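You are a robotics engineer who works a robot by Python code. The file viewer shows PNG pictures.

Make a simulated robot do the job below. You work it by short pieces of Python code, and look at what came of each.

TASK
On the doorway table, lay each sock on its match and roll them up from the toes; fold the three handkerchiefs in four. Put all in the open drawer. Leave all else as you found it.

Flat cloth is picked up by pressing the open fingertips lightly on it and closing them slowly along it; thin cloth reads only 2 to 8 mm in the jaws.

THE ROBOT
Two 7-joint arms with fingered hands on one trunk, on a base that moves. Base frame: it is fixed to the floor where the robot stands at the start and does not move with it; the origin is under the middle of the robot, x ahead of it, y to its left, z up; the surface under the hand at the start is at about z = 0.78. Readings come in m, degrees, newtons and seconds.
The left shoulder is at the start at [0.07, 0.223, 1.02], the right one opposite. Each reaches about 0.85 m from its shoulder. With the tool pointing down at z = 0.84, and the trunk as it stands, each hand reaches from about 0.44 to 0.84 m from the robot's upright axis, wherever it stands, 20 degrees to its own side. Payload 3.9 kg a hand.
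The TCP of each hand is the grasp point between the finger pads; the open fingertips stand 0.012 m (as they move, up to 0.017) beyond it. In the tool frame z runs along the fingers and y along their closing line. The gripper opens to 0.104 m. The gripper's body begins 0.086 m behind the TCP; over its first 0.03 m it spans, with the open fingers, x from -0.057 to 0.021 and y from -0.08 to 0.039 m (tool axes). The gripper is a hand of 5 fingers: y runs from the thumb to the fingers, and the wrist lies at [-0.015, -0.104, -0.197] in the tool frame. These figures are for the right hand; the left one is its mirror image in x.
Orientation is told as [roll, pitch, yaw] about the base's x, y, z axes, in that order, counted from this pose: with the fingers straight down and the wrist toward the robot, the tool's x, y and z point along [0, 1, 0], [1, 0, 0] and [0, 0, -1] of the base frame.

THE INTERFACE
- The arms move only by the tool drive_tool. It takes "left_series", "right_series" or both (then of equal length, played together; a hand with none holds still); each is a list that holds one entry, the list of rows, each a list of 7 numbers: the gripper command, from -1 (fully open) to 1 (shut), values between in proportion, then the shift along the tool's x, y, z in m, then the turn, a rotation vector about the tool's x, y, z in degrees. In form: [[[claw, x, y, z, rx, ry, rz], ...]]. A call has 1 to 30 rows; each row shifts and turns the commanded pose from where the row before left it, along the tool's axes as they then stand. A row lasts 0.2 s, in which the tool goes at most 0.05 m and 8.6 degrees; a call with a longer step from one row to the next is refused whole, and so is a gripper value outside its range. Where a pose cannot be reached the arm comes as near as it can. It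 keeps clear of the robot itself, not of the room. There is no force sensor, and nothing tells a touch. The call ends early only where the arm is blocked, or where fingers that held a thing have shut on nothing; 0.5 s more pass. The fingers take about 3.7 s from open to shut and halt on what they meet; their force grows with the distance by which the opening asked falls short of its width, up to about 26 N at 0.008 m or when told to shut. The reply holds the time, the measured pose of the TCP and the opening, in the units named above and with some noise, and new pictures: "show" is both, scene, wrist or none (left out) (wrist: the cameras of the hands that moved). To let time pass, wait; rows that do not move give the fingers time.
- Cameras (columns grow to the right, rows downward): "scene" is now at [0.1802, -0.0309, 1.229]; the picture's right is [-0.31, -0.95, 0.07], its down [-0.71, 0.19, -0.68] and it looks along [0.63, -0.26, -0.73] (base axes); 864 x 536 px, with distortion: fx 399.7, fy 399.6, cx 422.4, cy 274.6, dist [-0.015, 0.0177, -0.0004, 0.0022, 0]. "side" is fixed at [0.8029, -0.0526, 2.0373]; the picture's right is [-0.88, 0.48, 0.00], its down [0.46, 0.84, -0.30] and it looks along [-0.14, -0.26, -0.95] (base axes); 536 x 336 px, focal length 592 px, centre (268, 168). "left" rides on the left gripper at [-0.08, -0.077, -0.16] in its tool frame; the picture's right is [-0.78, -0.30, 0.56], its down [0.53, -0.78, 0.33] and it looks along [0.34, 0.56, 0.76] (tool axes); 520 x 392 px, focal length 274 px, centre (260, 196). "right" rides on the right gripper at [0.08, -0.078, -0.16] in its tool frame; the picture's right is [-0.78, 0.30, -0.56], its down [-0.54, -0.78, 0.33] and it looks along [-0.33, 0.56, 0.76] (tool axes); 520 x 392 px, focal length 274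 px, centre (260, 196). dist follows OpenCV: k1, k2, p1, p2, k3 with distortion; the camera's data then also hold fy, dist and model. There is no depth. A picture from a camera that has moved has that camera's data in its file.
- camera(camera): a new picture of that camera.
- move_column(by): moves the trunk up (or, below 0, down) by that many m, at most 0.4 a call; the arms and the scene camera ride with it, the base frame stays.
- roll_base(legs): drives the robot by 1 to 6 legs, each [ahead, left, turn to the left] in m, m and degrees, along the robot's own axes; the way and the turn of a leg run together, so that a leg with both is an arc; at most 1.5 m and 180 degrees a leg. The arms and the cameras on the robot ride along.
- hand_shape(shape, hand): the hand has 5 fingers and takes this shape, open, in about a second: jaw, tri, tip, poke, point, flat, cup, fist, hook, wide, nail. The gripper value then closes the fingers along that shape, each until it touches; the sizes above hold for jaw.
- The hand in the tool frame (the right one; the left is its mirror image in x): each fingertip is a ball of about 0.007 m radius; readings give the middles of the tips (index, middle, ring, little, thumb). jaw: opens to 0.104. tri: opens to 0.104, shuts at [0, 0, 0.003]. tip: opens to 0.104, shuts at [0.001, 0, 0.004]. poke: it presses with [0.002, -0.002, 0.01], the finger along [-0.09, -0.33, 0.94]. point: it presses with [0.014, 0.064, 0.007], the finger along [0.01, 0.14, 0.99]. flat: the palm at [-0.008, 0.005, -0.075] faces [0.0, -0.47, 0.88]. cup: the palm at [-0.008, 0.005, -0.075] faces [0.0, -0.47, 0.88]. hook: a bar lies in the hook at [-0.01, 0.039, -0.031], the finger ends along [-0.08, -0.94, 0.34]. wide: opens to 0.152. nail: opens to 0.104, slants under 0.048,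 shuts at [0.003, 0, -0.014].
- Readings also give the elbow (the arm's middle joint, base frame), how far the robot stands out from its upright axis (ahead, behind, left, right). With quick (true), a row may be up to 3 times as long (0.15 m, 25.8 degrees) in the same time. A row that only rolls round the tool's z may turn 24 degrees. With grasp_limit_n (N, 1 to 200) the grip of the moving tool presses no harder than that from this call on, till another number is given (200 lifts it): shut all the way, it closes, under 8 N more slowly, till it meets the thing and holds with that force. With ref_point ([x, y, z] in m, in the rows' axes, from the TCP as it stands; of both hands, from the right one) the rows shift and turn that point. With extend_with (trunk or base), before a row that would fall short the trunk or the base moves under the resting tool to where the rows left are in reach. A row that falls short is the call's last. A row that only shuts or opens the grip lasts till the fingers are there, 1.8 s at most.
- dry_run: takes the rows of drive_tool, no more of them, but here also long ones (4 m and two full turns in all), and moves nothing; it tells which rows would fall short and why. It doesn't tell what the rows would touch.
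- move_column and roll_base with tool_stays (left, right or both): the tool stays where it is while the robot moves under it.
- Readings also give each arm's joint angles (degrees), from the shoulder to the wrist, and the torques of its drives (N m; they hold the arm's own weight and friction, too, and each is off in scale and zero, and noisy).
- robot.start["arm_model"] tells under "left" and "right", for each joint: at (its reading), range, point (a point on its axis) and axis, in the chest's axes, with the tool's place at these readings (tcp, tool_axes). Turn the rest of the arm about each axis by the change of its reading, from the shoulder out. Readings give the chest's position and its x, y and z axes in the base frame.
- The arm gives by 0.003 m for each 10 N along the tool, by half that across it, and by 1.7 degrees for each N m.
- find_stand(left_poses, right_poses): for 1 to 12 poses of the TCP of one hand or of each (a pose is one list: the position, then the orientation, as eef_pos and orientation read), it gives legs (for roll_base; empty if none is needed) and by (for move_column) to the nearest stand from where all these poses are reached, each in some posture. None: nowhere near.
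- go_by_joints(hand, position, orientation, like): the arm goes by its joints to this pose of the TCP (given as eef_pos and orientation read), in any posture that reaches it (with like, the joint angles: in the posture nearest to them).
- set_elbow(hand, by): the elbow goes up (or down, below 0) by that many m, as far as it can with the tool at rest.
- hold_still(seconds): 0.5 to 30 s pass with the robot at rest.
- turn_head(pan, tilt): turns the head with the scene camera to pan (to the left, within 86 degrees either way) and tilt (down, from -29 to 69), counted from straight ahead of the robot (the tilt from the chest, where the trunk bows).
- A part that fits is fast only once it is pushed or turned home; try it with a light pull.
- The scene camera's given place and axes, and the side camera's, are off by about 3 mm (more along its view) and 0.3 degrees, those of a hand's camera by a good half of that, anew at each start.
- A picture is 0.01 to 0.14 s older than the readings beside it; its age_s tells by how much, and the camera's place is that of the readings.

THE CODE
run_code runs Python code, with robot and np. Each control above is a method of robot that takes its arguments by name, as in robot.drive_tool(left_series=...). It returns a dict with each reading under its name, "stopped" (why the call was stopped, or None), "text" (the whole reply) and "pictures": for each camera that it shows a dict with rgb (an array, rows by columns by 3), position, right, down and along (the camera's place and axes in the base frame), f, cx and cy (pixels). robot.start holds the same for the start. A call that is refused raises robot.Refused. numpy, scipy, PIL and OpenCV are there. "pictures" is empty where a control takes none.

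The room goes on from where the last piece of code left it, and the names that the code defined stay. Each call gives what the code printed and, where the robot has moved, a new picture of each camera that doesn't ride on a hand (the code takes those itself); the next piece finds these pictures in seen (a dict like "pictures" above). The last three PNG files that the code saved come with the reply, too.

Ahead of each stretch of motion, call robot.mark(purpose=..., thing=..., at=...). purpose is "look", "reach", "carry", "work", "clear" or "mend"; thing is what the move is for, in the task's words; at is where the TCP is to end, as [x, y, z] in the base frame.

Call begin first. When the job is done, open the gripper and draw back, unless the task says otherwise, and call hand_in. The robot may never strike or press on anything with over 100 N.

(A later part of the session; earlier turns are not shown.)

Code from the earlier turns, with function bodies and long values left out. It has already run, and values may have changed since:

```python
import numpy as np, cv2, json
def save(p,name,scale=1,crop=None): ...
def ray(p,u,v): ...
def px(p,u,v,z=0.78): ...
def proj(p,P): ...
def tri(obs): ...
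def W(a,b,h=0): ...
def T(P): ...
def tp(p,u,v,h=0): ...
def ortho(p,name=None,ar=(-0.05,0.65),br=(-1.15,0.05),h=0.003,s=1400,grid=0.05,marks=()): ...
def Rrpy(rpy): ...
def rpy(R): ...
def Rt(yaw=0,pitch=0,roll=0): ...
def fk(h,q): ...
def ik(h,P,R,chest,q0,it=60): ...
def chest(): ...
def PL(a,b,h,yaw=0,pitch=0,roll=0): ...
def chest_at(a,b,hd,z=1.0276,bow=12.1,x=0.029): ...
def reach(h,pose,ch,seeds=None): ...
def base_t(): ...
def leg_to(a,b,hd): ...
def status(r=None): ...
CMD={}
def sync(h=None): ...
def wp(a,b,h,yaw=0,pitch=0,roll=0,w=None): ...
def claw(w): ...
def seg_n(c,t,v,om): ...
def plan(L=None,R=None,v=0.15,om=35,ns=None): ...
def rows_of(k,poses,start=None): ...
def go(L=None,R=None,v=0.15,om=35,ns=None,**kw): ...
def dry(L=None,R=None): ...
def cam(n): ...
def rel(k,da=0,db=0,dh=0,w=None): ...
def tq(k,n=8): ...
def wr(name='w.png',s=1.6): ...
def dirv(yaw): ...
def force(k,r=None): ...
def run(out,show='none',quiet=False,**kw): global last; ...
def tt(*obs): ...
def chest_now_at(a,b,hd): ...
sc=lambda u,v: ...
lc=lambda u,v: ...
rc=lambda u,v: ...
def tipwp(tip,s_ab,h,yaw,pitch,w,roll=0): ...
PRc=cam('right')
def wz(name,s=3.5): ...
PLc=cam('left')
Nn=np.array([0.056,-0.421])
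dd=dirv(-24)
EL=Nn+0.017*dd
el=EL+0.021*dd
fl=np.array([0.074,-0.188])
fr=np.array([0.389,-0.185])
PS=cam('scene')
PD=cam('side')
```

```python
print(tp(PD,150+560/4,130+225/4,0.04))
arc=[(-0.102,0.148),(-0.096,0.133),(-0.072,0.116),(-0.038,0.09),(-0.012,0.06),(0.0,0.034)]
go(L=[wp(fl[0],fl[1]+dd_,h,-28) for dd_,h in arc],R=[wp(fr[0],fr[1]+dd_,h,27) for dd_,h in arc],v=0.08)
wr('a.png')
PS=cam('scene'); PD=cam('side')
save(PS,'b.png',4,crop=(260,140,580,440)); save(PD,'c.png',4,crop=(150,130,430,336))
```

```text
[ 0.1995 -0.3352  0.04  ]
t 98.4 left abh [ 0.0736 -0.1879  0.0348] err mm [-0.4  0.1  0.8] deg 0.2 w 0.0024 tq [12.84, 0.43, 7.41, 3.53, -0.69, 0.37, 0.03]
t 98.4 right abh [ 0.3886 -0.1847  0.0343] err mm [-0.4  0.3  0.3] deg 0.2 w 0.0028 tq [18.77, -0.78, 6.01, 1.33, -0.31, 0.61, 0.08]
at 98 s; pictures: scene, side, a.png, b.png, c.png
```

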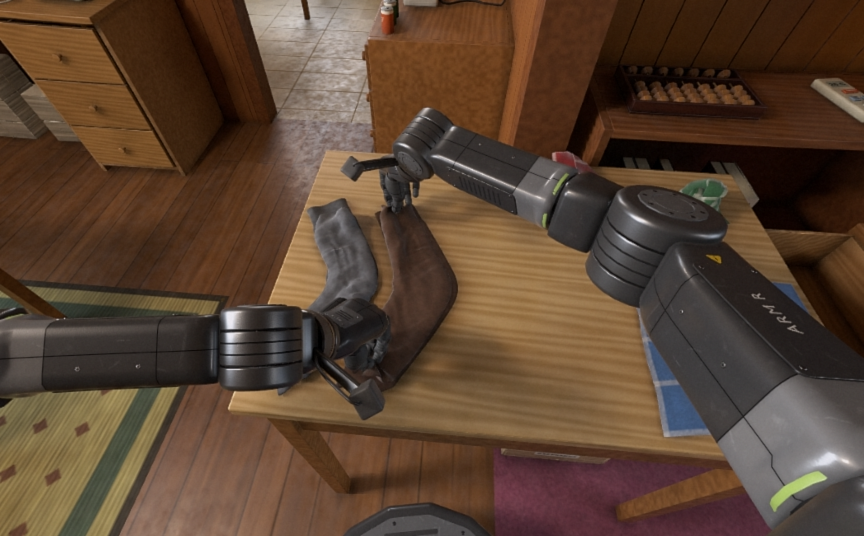

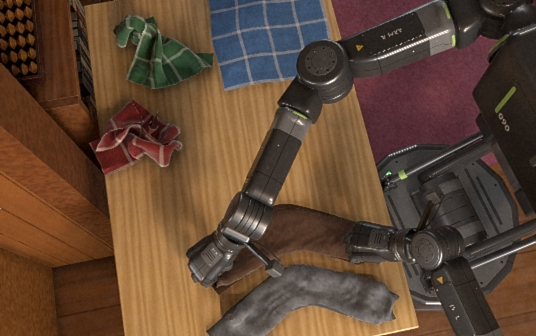

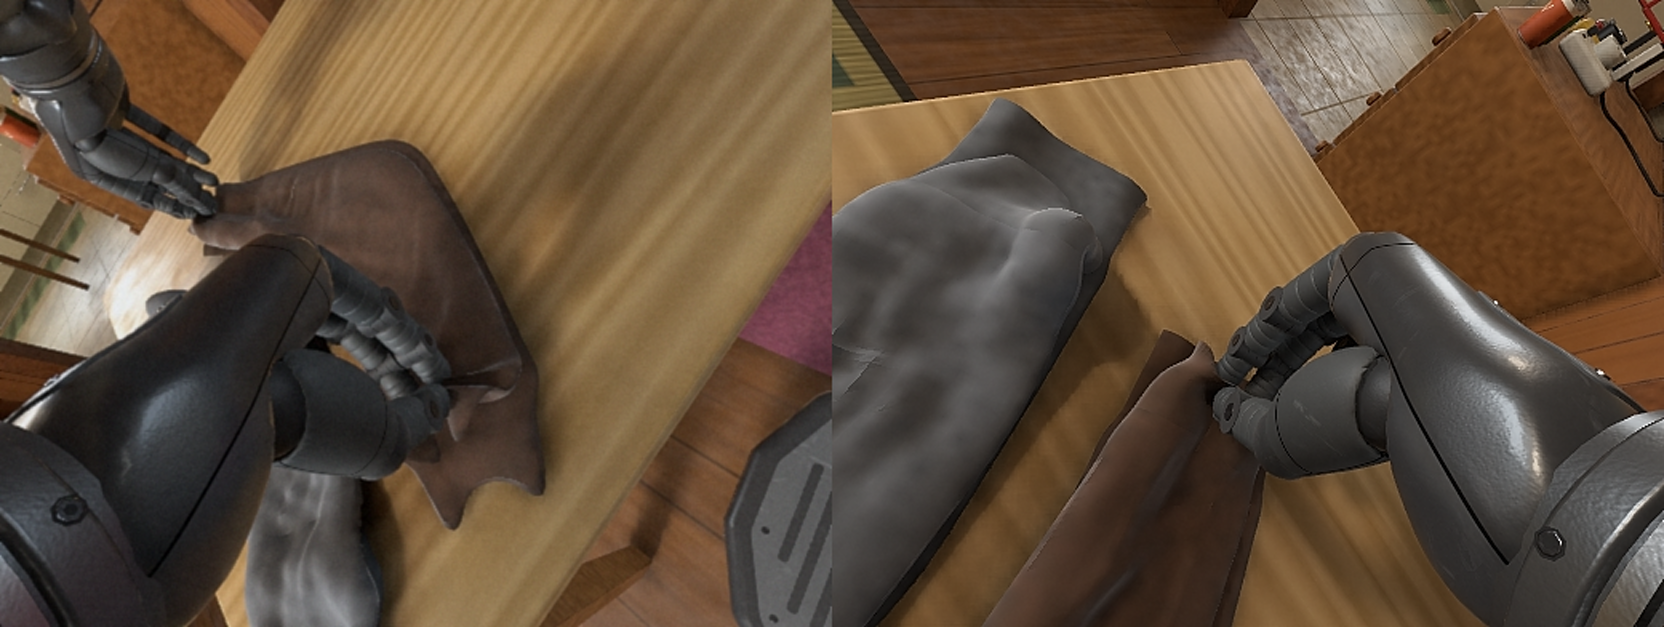

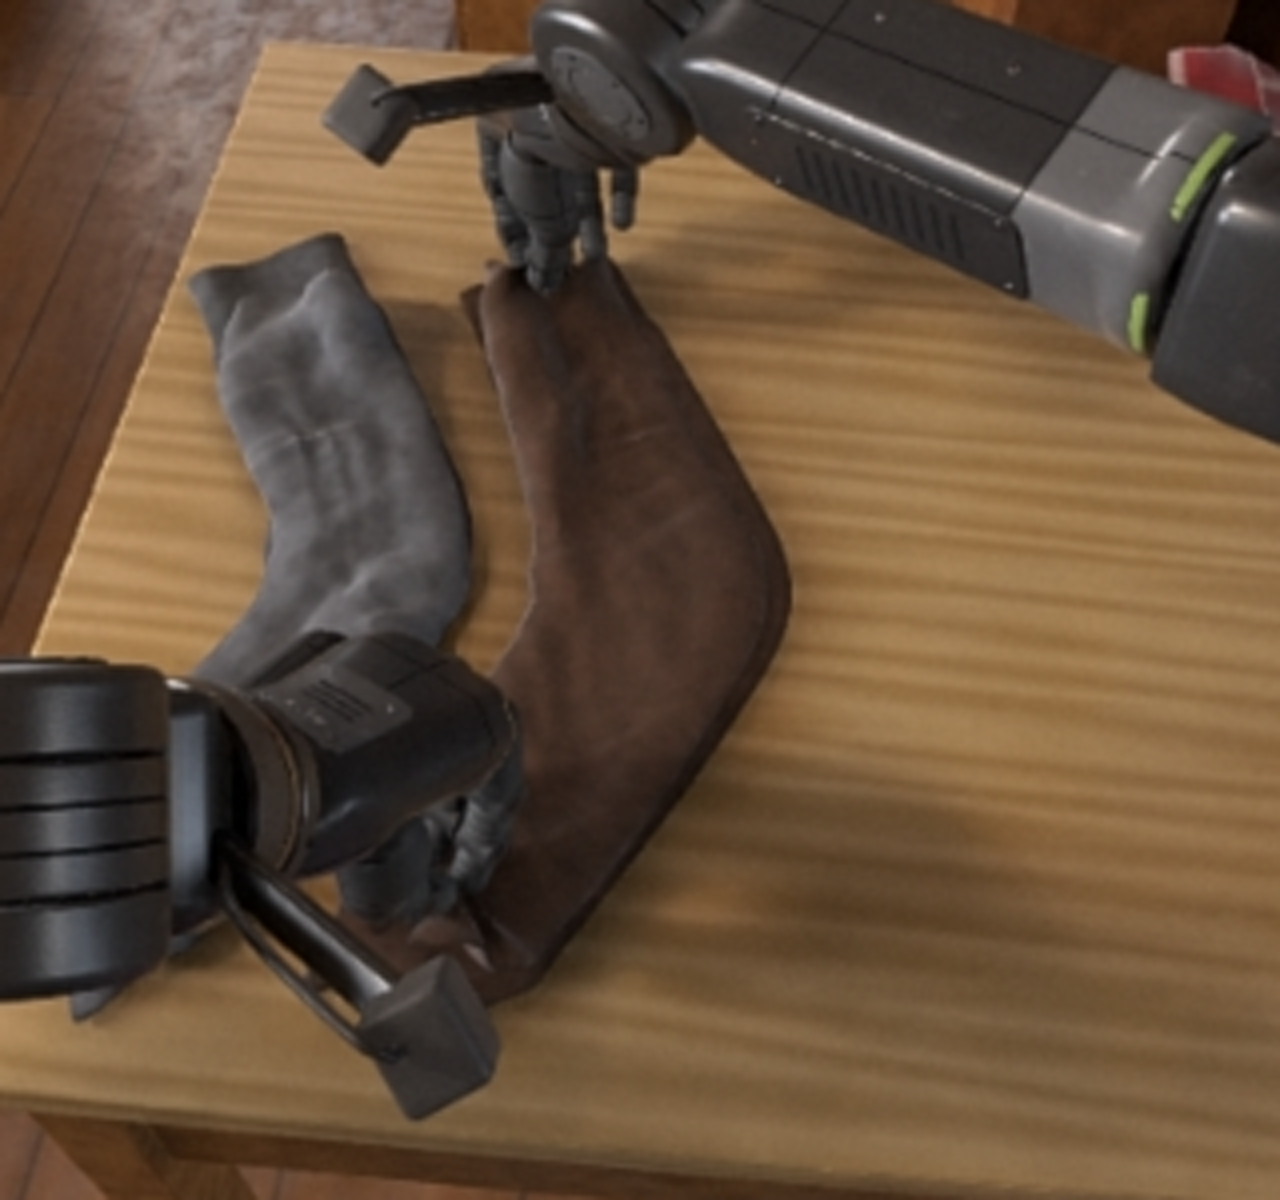

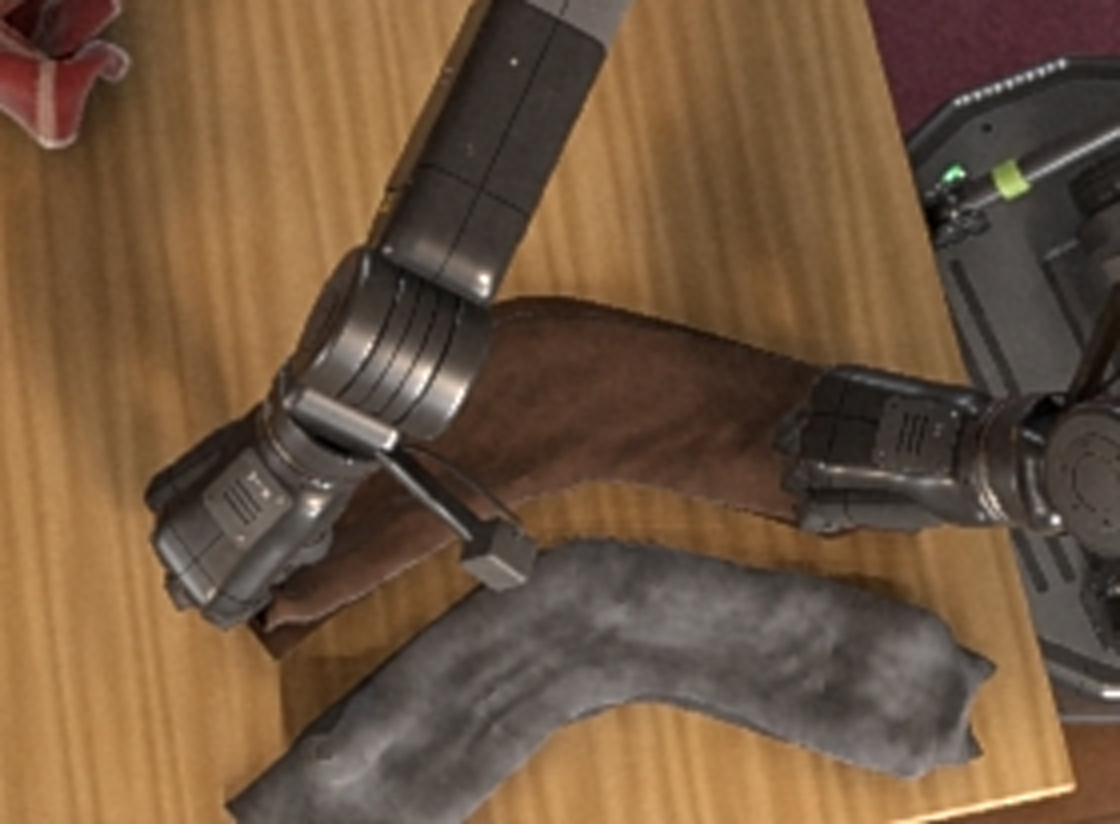

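```python
robot.mark(purpose='clear',thing='brown sock',at=list(W(0.05,-0.175,0.07)))
fl1=fl-0.004*dirv(-28); fr1=fr+0.003*dirv(27)
fl2=fl1-0.018*dirv(-28); fr2=fr1+0.014*dirv(27)
go(L=[wp(*fl1,0.028,-28),wp(*fl2,0.028,-28,w=0.036),wp(*fl2,0.07,-28)],R=[wp(*fr1,0.028,27),wp(*fr2,0.028,27,-2,w=0.032),wp(*fr2,0.075,27,-4)],v=[0.05,0.05,0.1],ns=[0,7,0])
wr('a.png')
PS=cam('scene')
save(PS,'b.png',4,crop=(220,140,540,440))
```

```text
t 101.1 left abh [ 0.0538 -0.1776  0.0711] err mm [-0.8  0.   1.1] deg 0.3 w 0.0332 tq [12.59, 1.36, 7.15, 3.43, -0.64, 0.4, -0.08]
t 101.1 right abh [ 0.4041 -0.1771  0.0756] err mm [0.  0.2 0.6] deg 0.1 w 0.0312 tq [18.45, 0.09, 6.28, 1.2, -0.3, 0.72, 0.03]
at 101 s; pictures: scene, side, a.png, b.png
```

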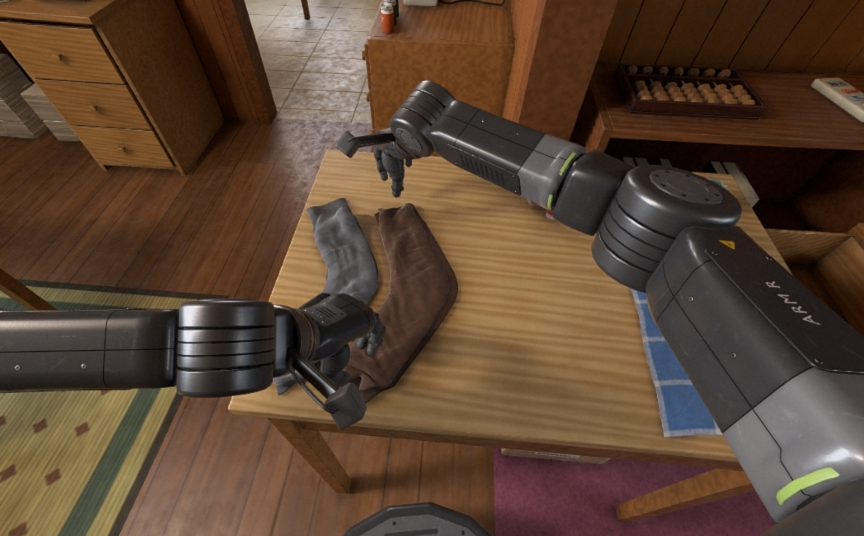

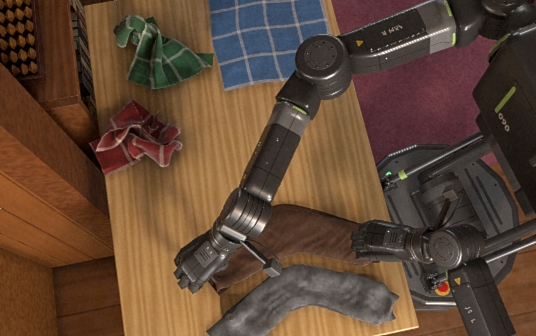

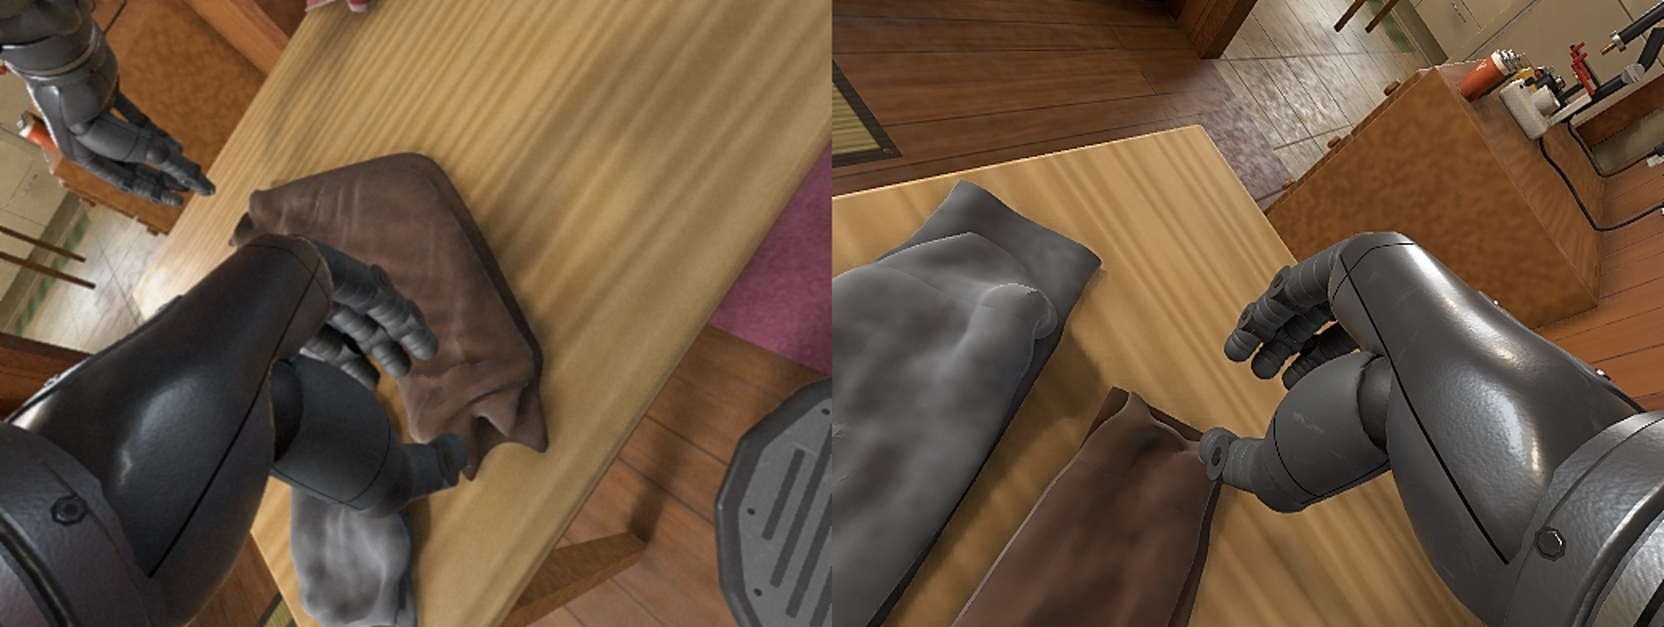

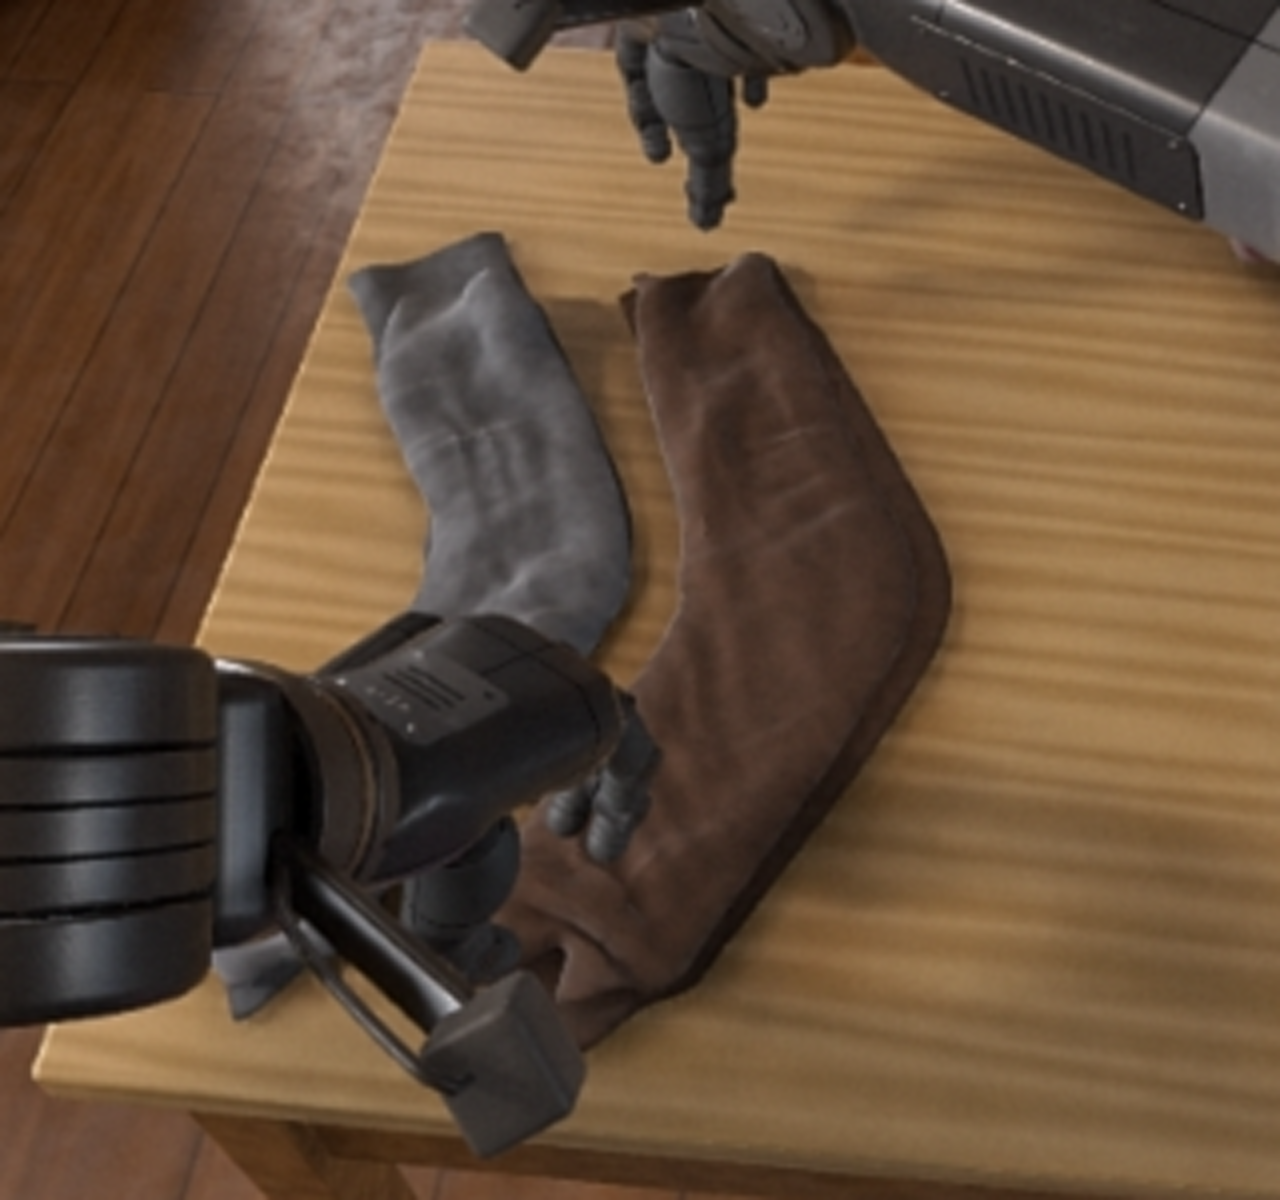

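```python
NB=np.array([0.040,-0.171]); YB=-28
def S(s,h,pitch=0,w=None,x=0,yaw=None,N0=None,Y=None):
    N0=NB if N0 is None else N0; Y=YB if Y is None else Y
    p=N0+s*dirv(Y)+x*dirv(Y+90)
    return wp(p[0],p[1],h,Y if yaw is None else yaw,pitch,0,w)
park=wp(0.08,-0.46,0.11,75,0,w=0.05)
dry([S(0.016,0.02),S(0.036,0.012),S(0.045,0.04,20),S(0.07,0.055,45),S(0.095,0.05,65),S(0.11,0.05,75),S(0.08,0.03,-35)],[park]*7)
ortho(cam('left'),'a.png',ar=(-0.02,0.24),br=(-0.34,-0.08),s=3500,h=0.012,grid=0.02,marks=[NB,NB+0.045*dirv(YB),NB-0.013*dirv(YB)])
```

```text
every row is in reach
left fingertips at the last pose, as now bent (base frame): [[0.561, -0.202, 0.821], [0.573, -0.19, 0.821], [0.584, -0.178, 0.825], [0.591, -0.162, 0.836], [0.536, -0.168, 0.793]]
right fingertips at the last pose, as now bent (base frame): [[0.452, -0.39, 0.886], [0.466, -0.399, 0.886], [0.48, -0.407, 0.89], [0.495, -0.414, 0.902], [0.433, -0.432, 0.887]]
at 101 s; pictures: scene, side, a.png
```

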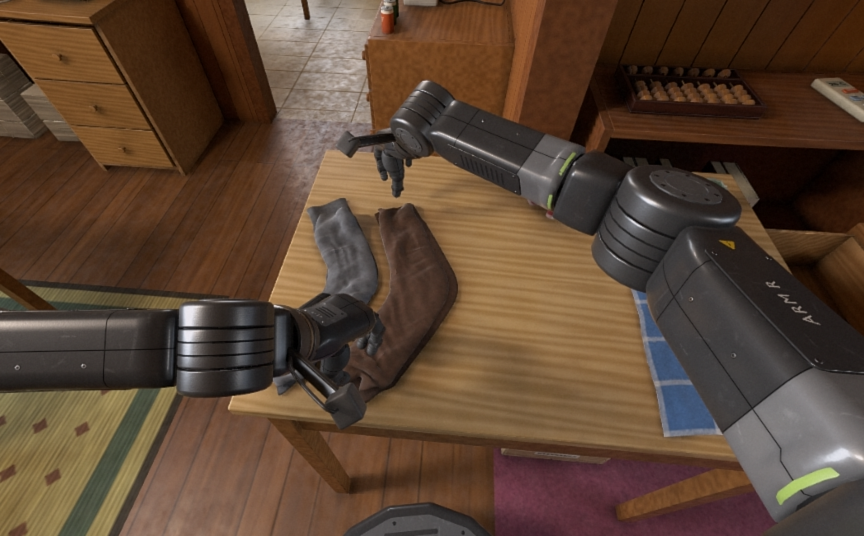

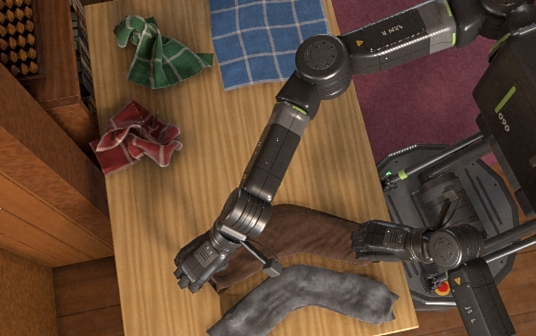

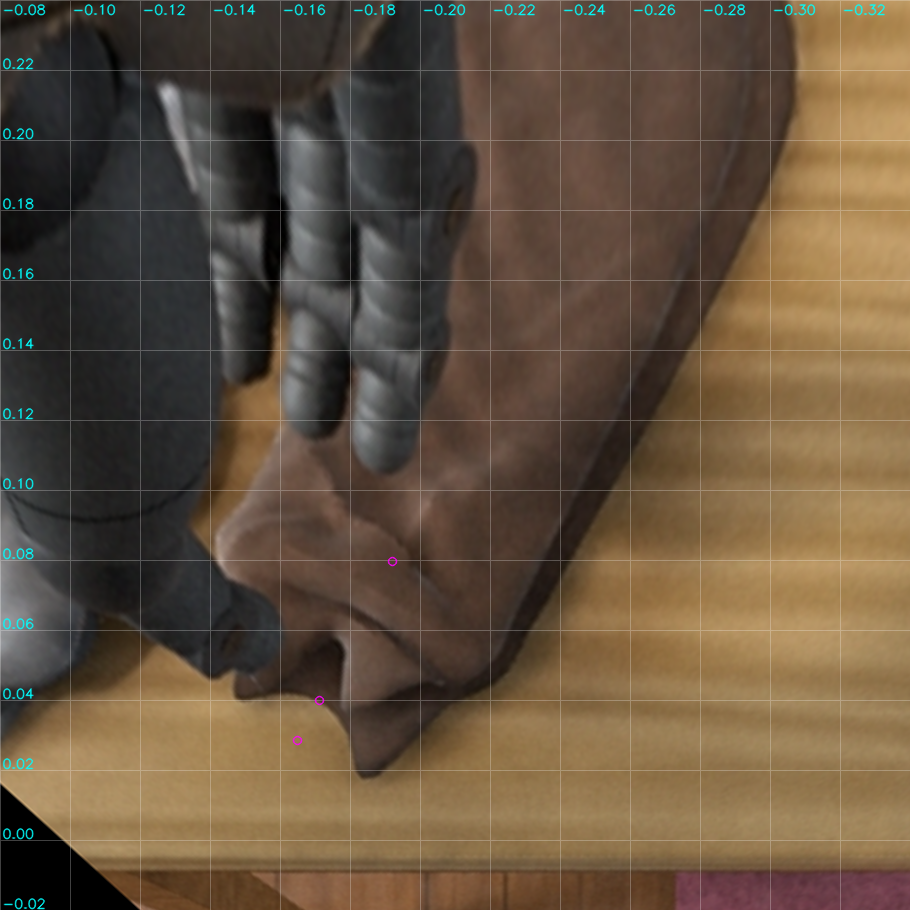

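```python
robot.mark(purpose='reach',thing='brown socks, toes',at=list(S(0.018,0.012)[0]))
go(L=[S(0.018,0.05,0,0.047,x=-0.003),S(0.018,0.022,x=-0.003),S(0.018,0.0105,-2,x=-0.003)],R=[wp(0.25,-0.36,0.11,50,0,w=0.04),wp(0.1,-0.45,0.11,72),wp(0.08,-0.46,0.11,75)],v=[0.22,0.2,0.04])
wz('a.png')
go(L=[S(0.032,0.0105,-2,0.026,x=-0.003),S(0.038,0.0112,-2,0.0,x=-0.003),None],ns=[6,5,2],grasp_limit_n=10)
wr('b.png')
```

```text
t 105.1 left abh [ 0.0537 -0.1834  0.0136] err mm [-0.7 -1.3  3.1] deg 0.5 w 0.046 tq [10.54, 1.83, 5.45, 3.48, -0.3, 0.05, -0.08]
t 105.1 right abh [ 0.0797 -0.4597  0.1102] err mm [-0.3  0.3  0.2] deg 0.4 w 0.0396 tq [5.71, 2.96, 6.26, 0.32, 0.23, 0.73, 0.08]
t 108.1 left abh [ 0.0712 -0.1925  0.0134] err mm [-1.  -1.   2.2] deg 0.2 w 0.0176 tq [11.88, 0.67, 6.35, 3.74, -0.56, 0.32, -0.05]
at 108 s; pictures: scene, side, a.png, b.png
```

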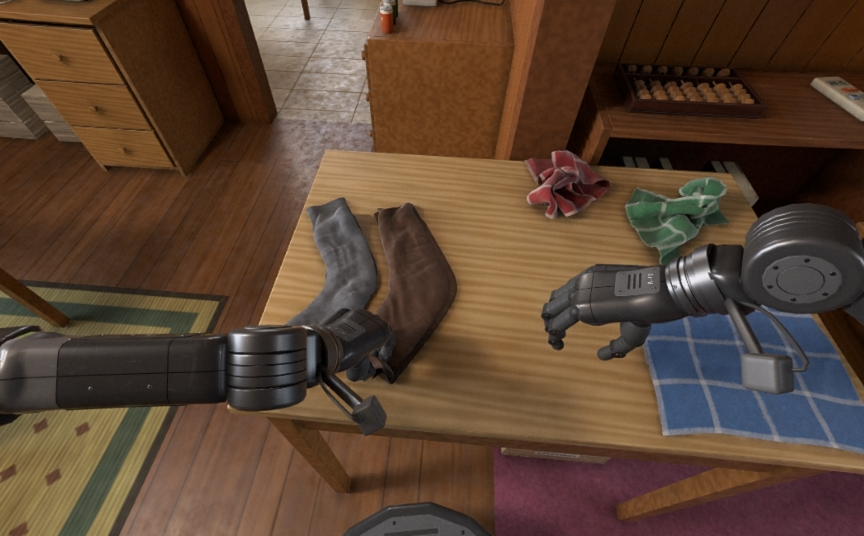

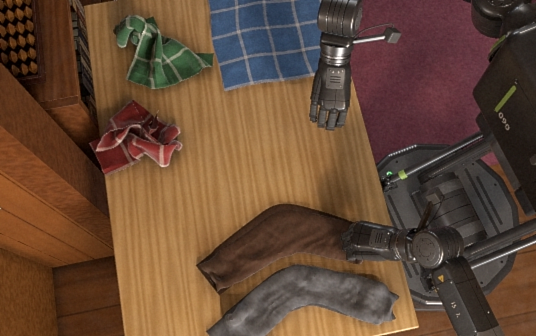

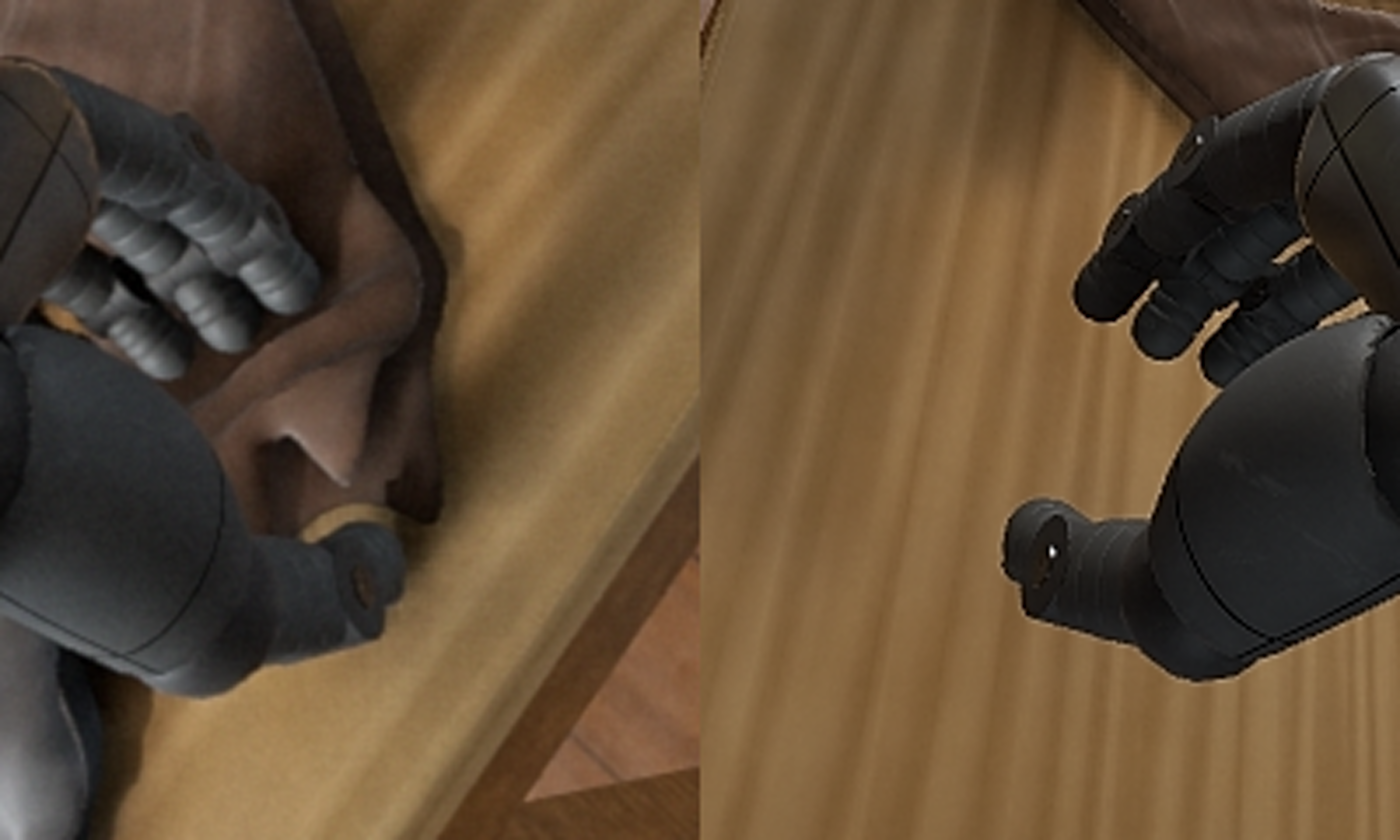

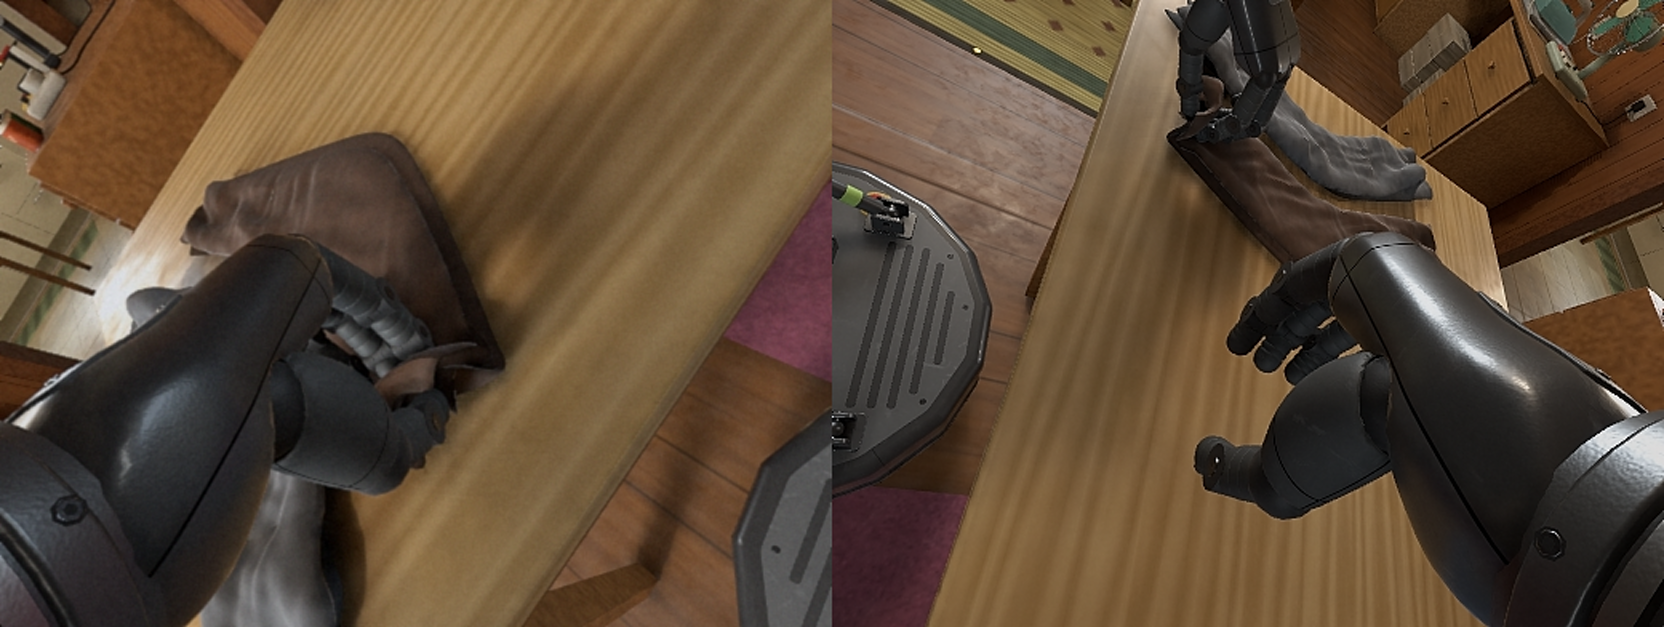

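```python
robot.mark(purpose='work',thing='brown socks, roll up',at=list(S(0.095,0.05)[0]))
X=-0.003
go(L=[S(0.04,0.03,10,x=X),S(0.05,0.046,28,x=X),S(0.068,0.055,48,x=X)],v=0.06)
def look3(name='a.png',sc_crop=(250,230,510,426),r_crop=(150,0,410,196)):
    global PS,PLc,PRc
    PS=cam('scene'); PLc=cam('left'); PRc=cam('right')
    f=lambda im,c:cv2.resize(np.asarray(im)[c[1]:c[3],c[0]:c[2]],(780,588),interpolation=cv2.INTER_CUBIC)
    g=lambda im:(255*(im/255.)**0.7).astype(np.uint8)
    top=np.hstack([f(PS['rgb'],sc_crop),f(PRc['rgb'],r_crop)]); bot=np.hstack([f(PLc['rgb'],(0,0,520,392)),f(PLc['rgb'],(160,140,420,336))])
    save(g(np.vstack([top,bot])),name)
look3()
```

```text
t 111.0 left abh [ 0.0978 -0.2057  0.056 ] err mm [-0.8 -0.1  1. ] deg 0.3 w 0.0144 tq [17.36, -0.27, 7.79, 2.34, 0.04, -0.02, -0.05]
at 111 s; pictures: scene, side, a.png
```

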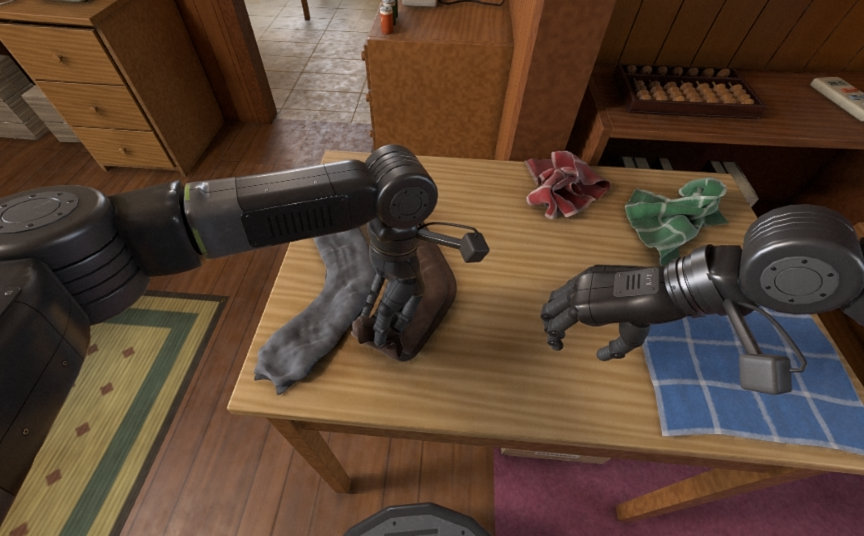

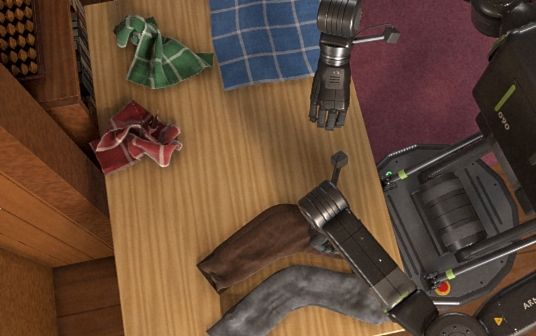

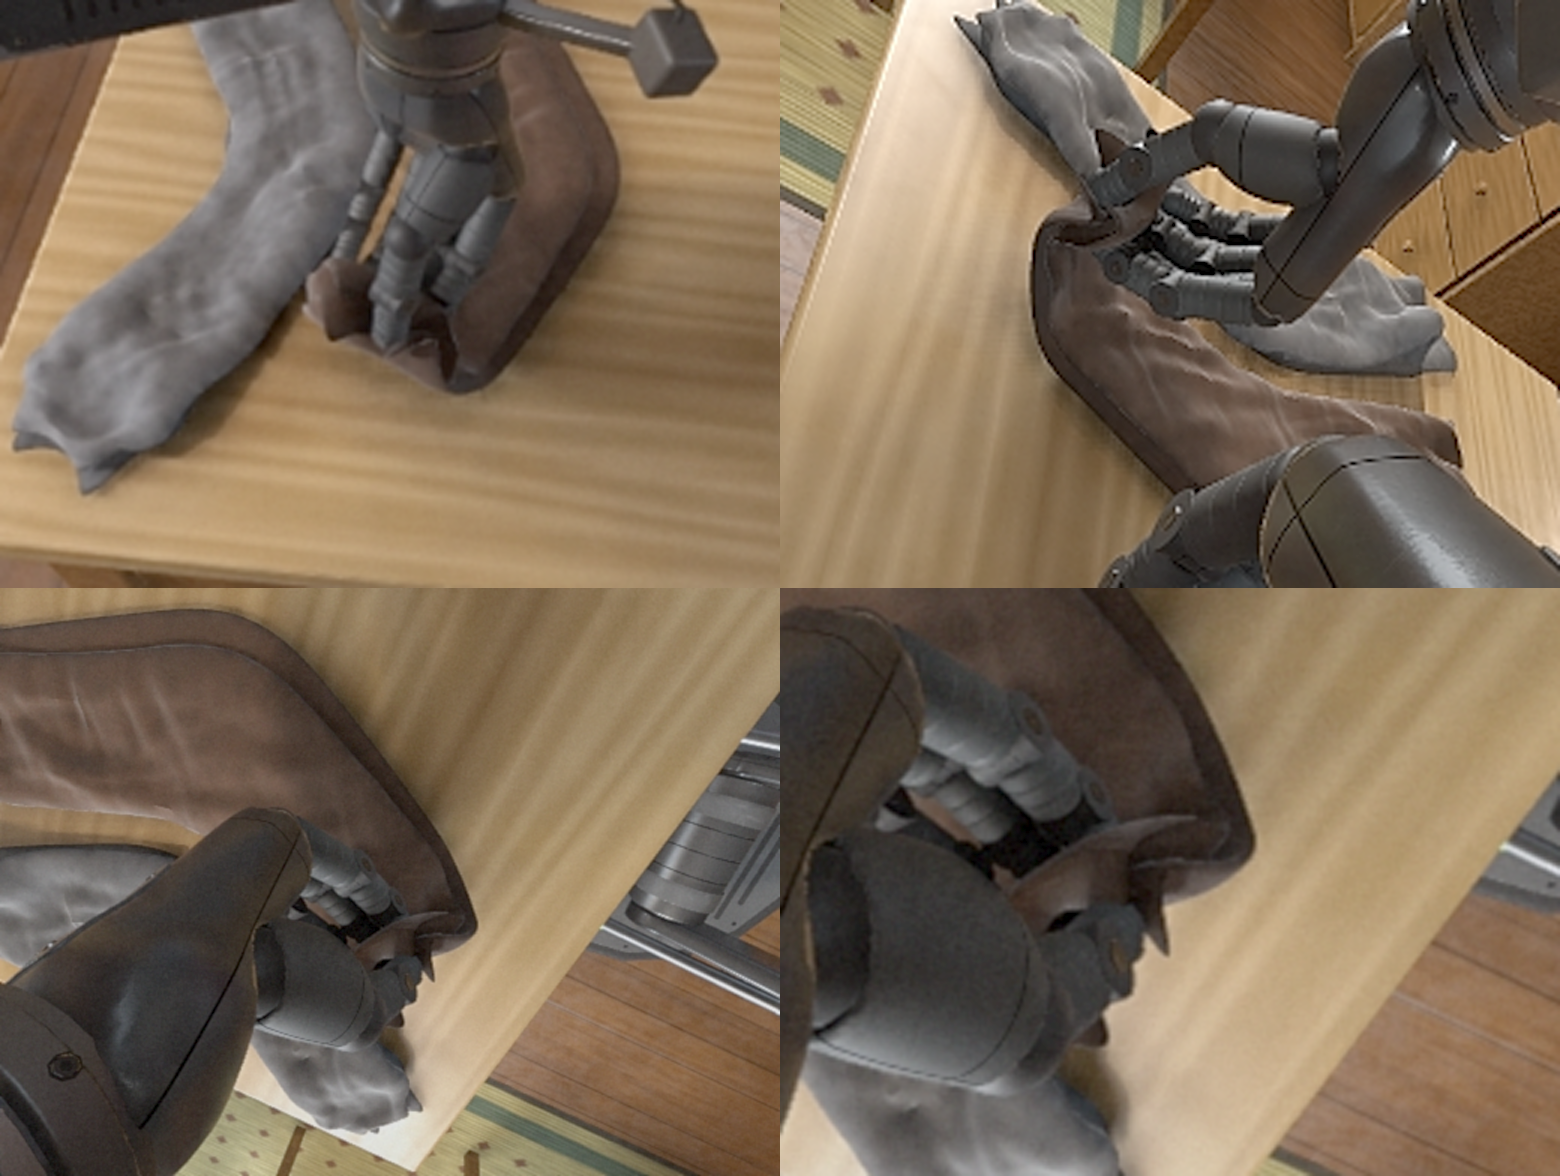

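```python
dry([S(0.095,0.054,64,x=X),S(0.118,0.043,76,x=X),S(0.122,0.05,76,x=X),S(0.16,0.07,70,x=X)])
go(L=[S(0.095,0.054,64,x=X),S(0.118,0.043,76,x=X)],v=0.06)
look3()
```

```text
left hand would fall short: row 2, 3, 4 (row 2: joint 2, 6 at its end (1 is at the shoulder); short by 0.004 m and 2.0 degrees; the last pose is in reach with the trunk moved by -0.2 m; with extend_with the robot looks for a place from which the rows are in reach)
left fingertips at the last pose, as now bent (base frame): [[0.599, -0.246, 0.839], [0.612, -0.235, 0.839], [0.625, -0.224, 0.841], [0.644, -0.222, 0.844], [0.601, -0.24, 0.856]]
STOPPED None ['left hand out of reach, approached as far as the arm can: row 6 (row 6: joint 2, 6 at its end (1 is at the shoulder); short by 0.005 m and 2.0 degrees)'] chunk from 0
t 112.6 stopped None
left abh [ 0.1385 -0.2273  0.0454] rpy [ -0.4  73.9 -28.3] w 0.0144 q [79.6, -22.3, -98.4, 16.5, 90.3, -113.0, 2.2] tq [18.38, -2.04, 3.09, 1.44, -0.13, -0.44, 0.02]
right abh [ 0.0806 -0.4598  0.1096] rpy [-0.1 -0.2 74.8] w 0.0396 q [74.3, 83.9, -79.0, 134.3, 93.5, -49.5, -18.9] tq [6.57, 2.7, 6.39, 0.64, 0.17, 0.67, 0.11]
Traceback (most recent call last):
  File "code47", line 3, in <module>
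    go(L=[S(0.095,0.054,64,x=X),S(0.118,0.043,76,x=X)],v=0.06)
    ~~^^^^^^^^^^^^^^^^^^^^^^^^^^^^^^^^^^^^^^^^^^^^^^^^^^^^^^^^
  File "code8", line 57, in go
    def go(L=None,R=None,v=0.15,om=35,ns=None,**kw): return run(plan(L,R,v,om,ns),**kw)
                                                            ~~~^^^^^^^^^^^^^^^^^^^^^^^^
  File "code21", line 13, in run
    status(); raise RuntimeError('stopped')
              ^^^^^^^^^^^^^^^^^^^^^^^^^^^^^
RuntimeError: stopped
at 113 s; pictures: scene, side
```

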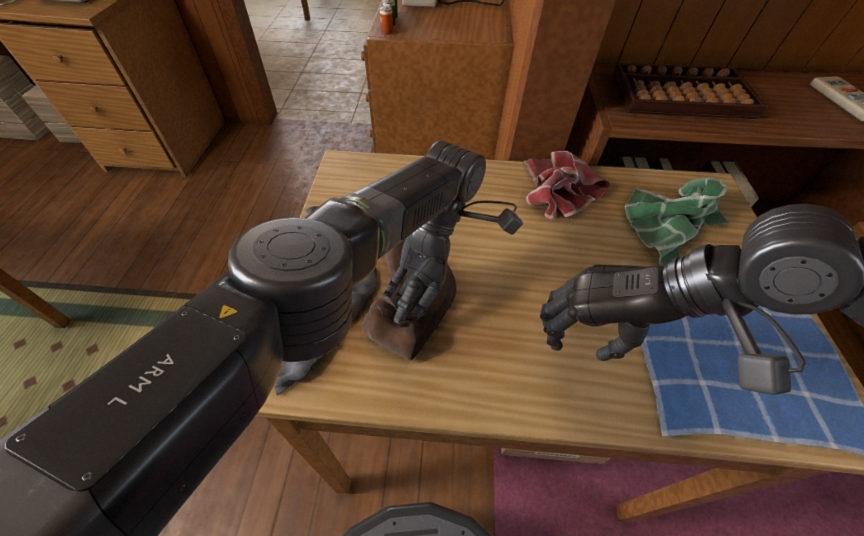

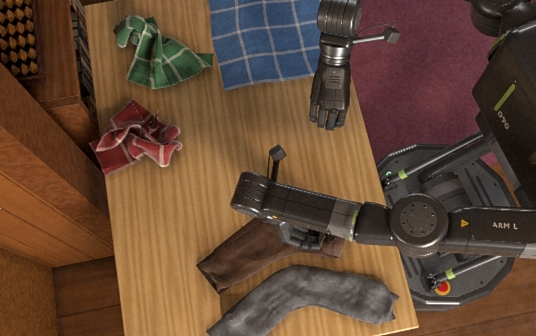

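```python
def dry_txt(L=None,R=None):
    args={}
    for k,x in (('left',L),('right',R)):
        if x is None: continue
        c=CMD[k]; ps=[]
        for t in x:
            t=t if t is not None else c
            c=(t[0],t[1],c[2] if t[2] is None else t[2]); ps.append(c)
        args[k+'_series']=[rows_of(k,ps[:30])]
    return robot.dry_run(**args)['text']
def dry(L=None,R=None): print('\n'.join(l for l in dry_txt(L,R).split('\n') if 'fingertips' not in l))
def go(L=None,R=None,v=0.15,om=35,ns=None,check=True,**kw):
    if check:
        t=dry_txt(L,R)
        if 'every row is in reach' not in t:
            print('\n'.join(l for l in t.split('\n') if 'fingertips' not in l)); raise RuntimeError('not in reach; nothing moved')
    return run(plan(L,R,v,om,ns),**kw)
CMD['left'][2]=0.0
look3()
```

```text
at 113 s; pictures: a.png
```

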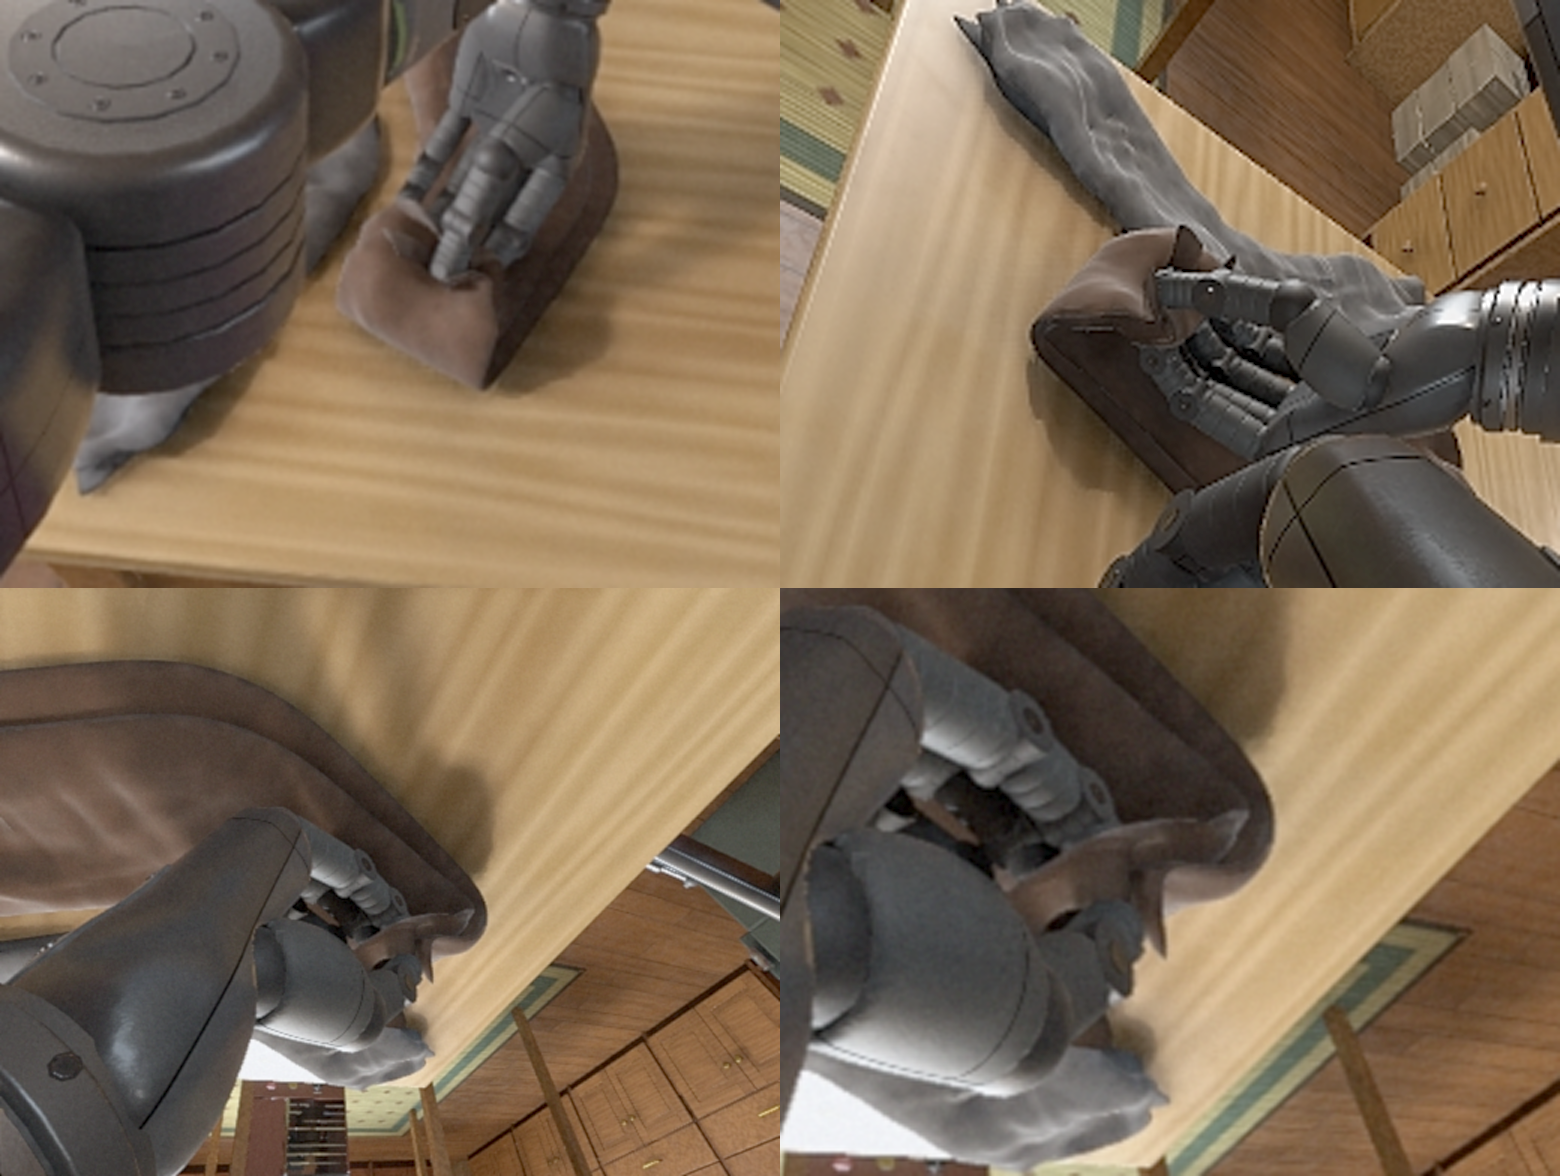

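```python
def ST(tip,s,h,pitch,w,x=0,wc=None,N0=None,Y=None):
    N0=NB if N0 is None else N0; Y=YB if Y is None else Y
    p=tipwp(tip,N0+s*dirv(Y)+x*dirv(Y+90),h,Y,pitch,w)
    return (p[0],p[1],w if wc is None else wc)
go(L=[S(0.117,0.038,60,x=X),S(0.119,0.03,45,x=X)],v=0.05)
CMD['left'][2]=0.012
go(L=[ST('t',0.104,0.027,18,0.032,x=X),ST('t',0.103,0.016,-3,0.04,x=X)],v=0.05,ns=[6,4])
look3()
```

```text
t 114.2 left abh [ 0.1433 -0.2298  0.0307] err mm [-0.3 -0.3  0.7] deg 0.4 w 0.0088 tq [17.63, -0.63, 7.69, 2.22, -0.04, 0.08, -0.07]
t 117.5 left abh [ 0.1528 -0.2342  0.0205] err mm [-0.4  0.4  0.1] deg 0.4 w 0.0404 tq [14.52, -0.52, 7.25, 2.98, -0.48, 0.37, -0.06]
at 118 s; pictures: scene, side, a.png
```

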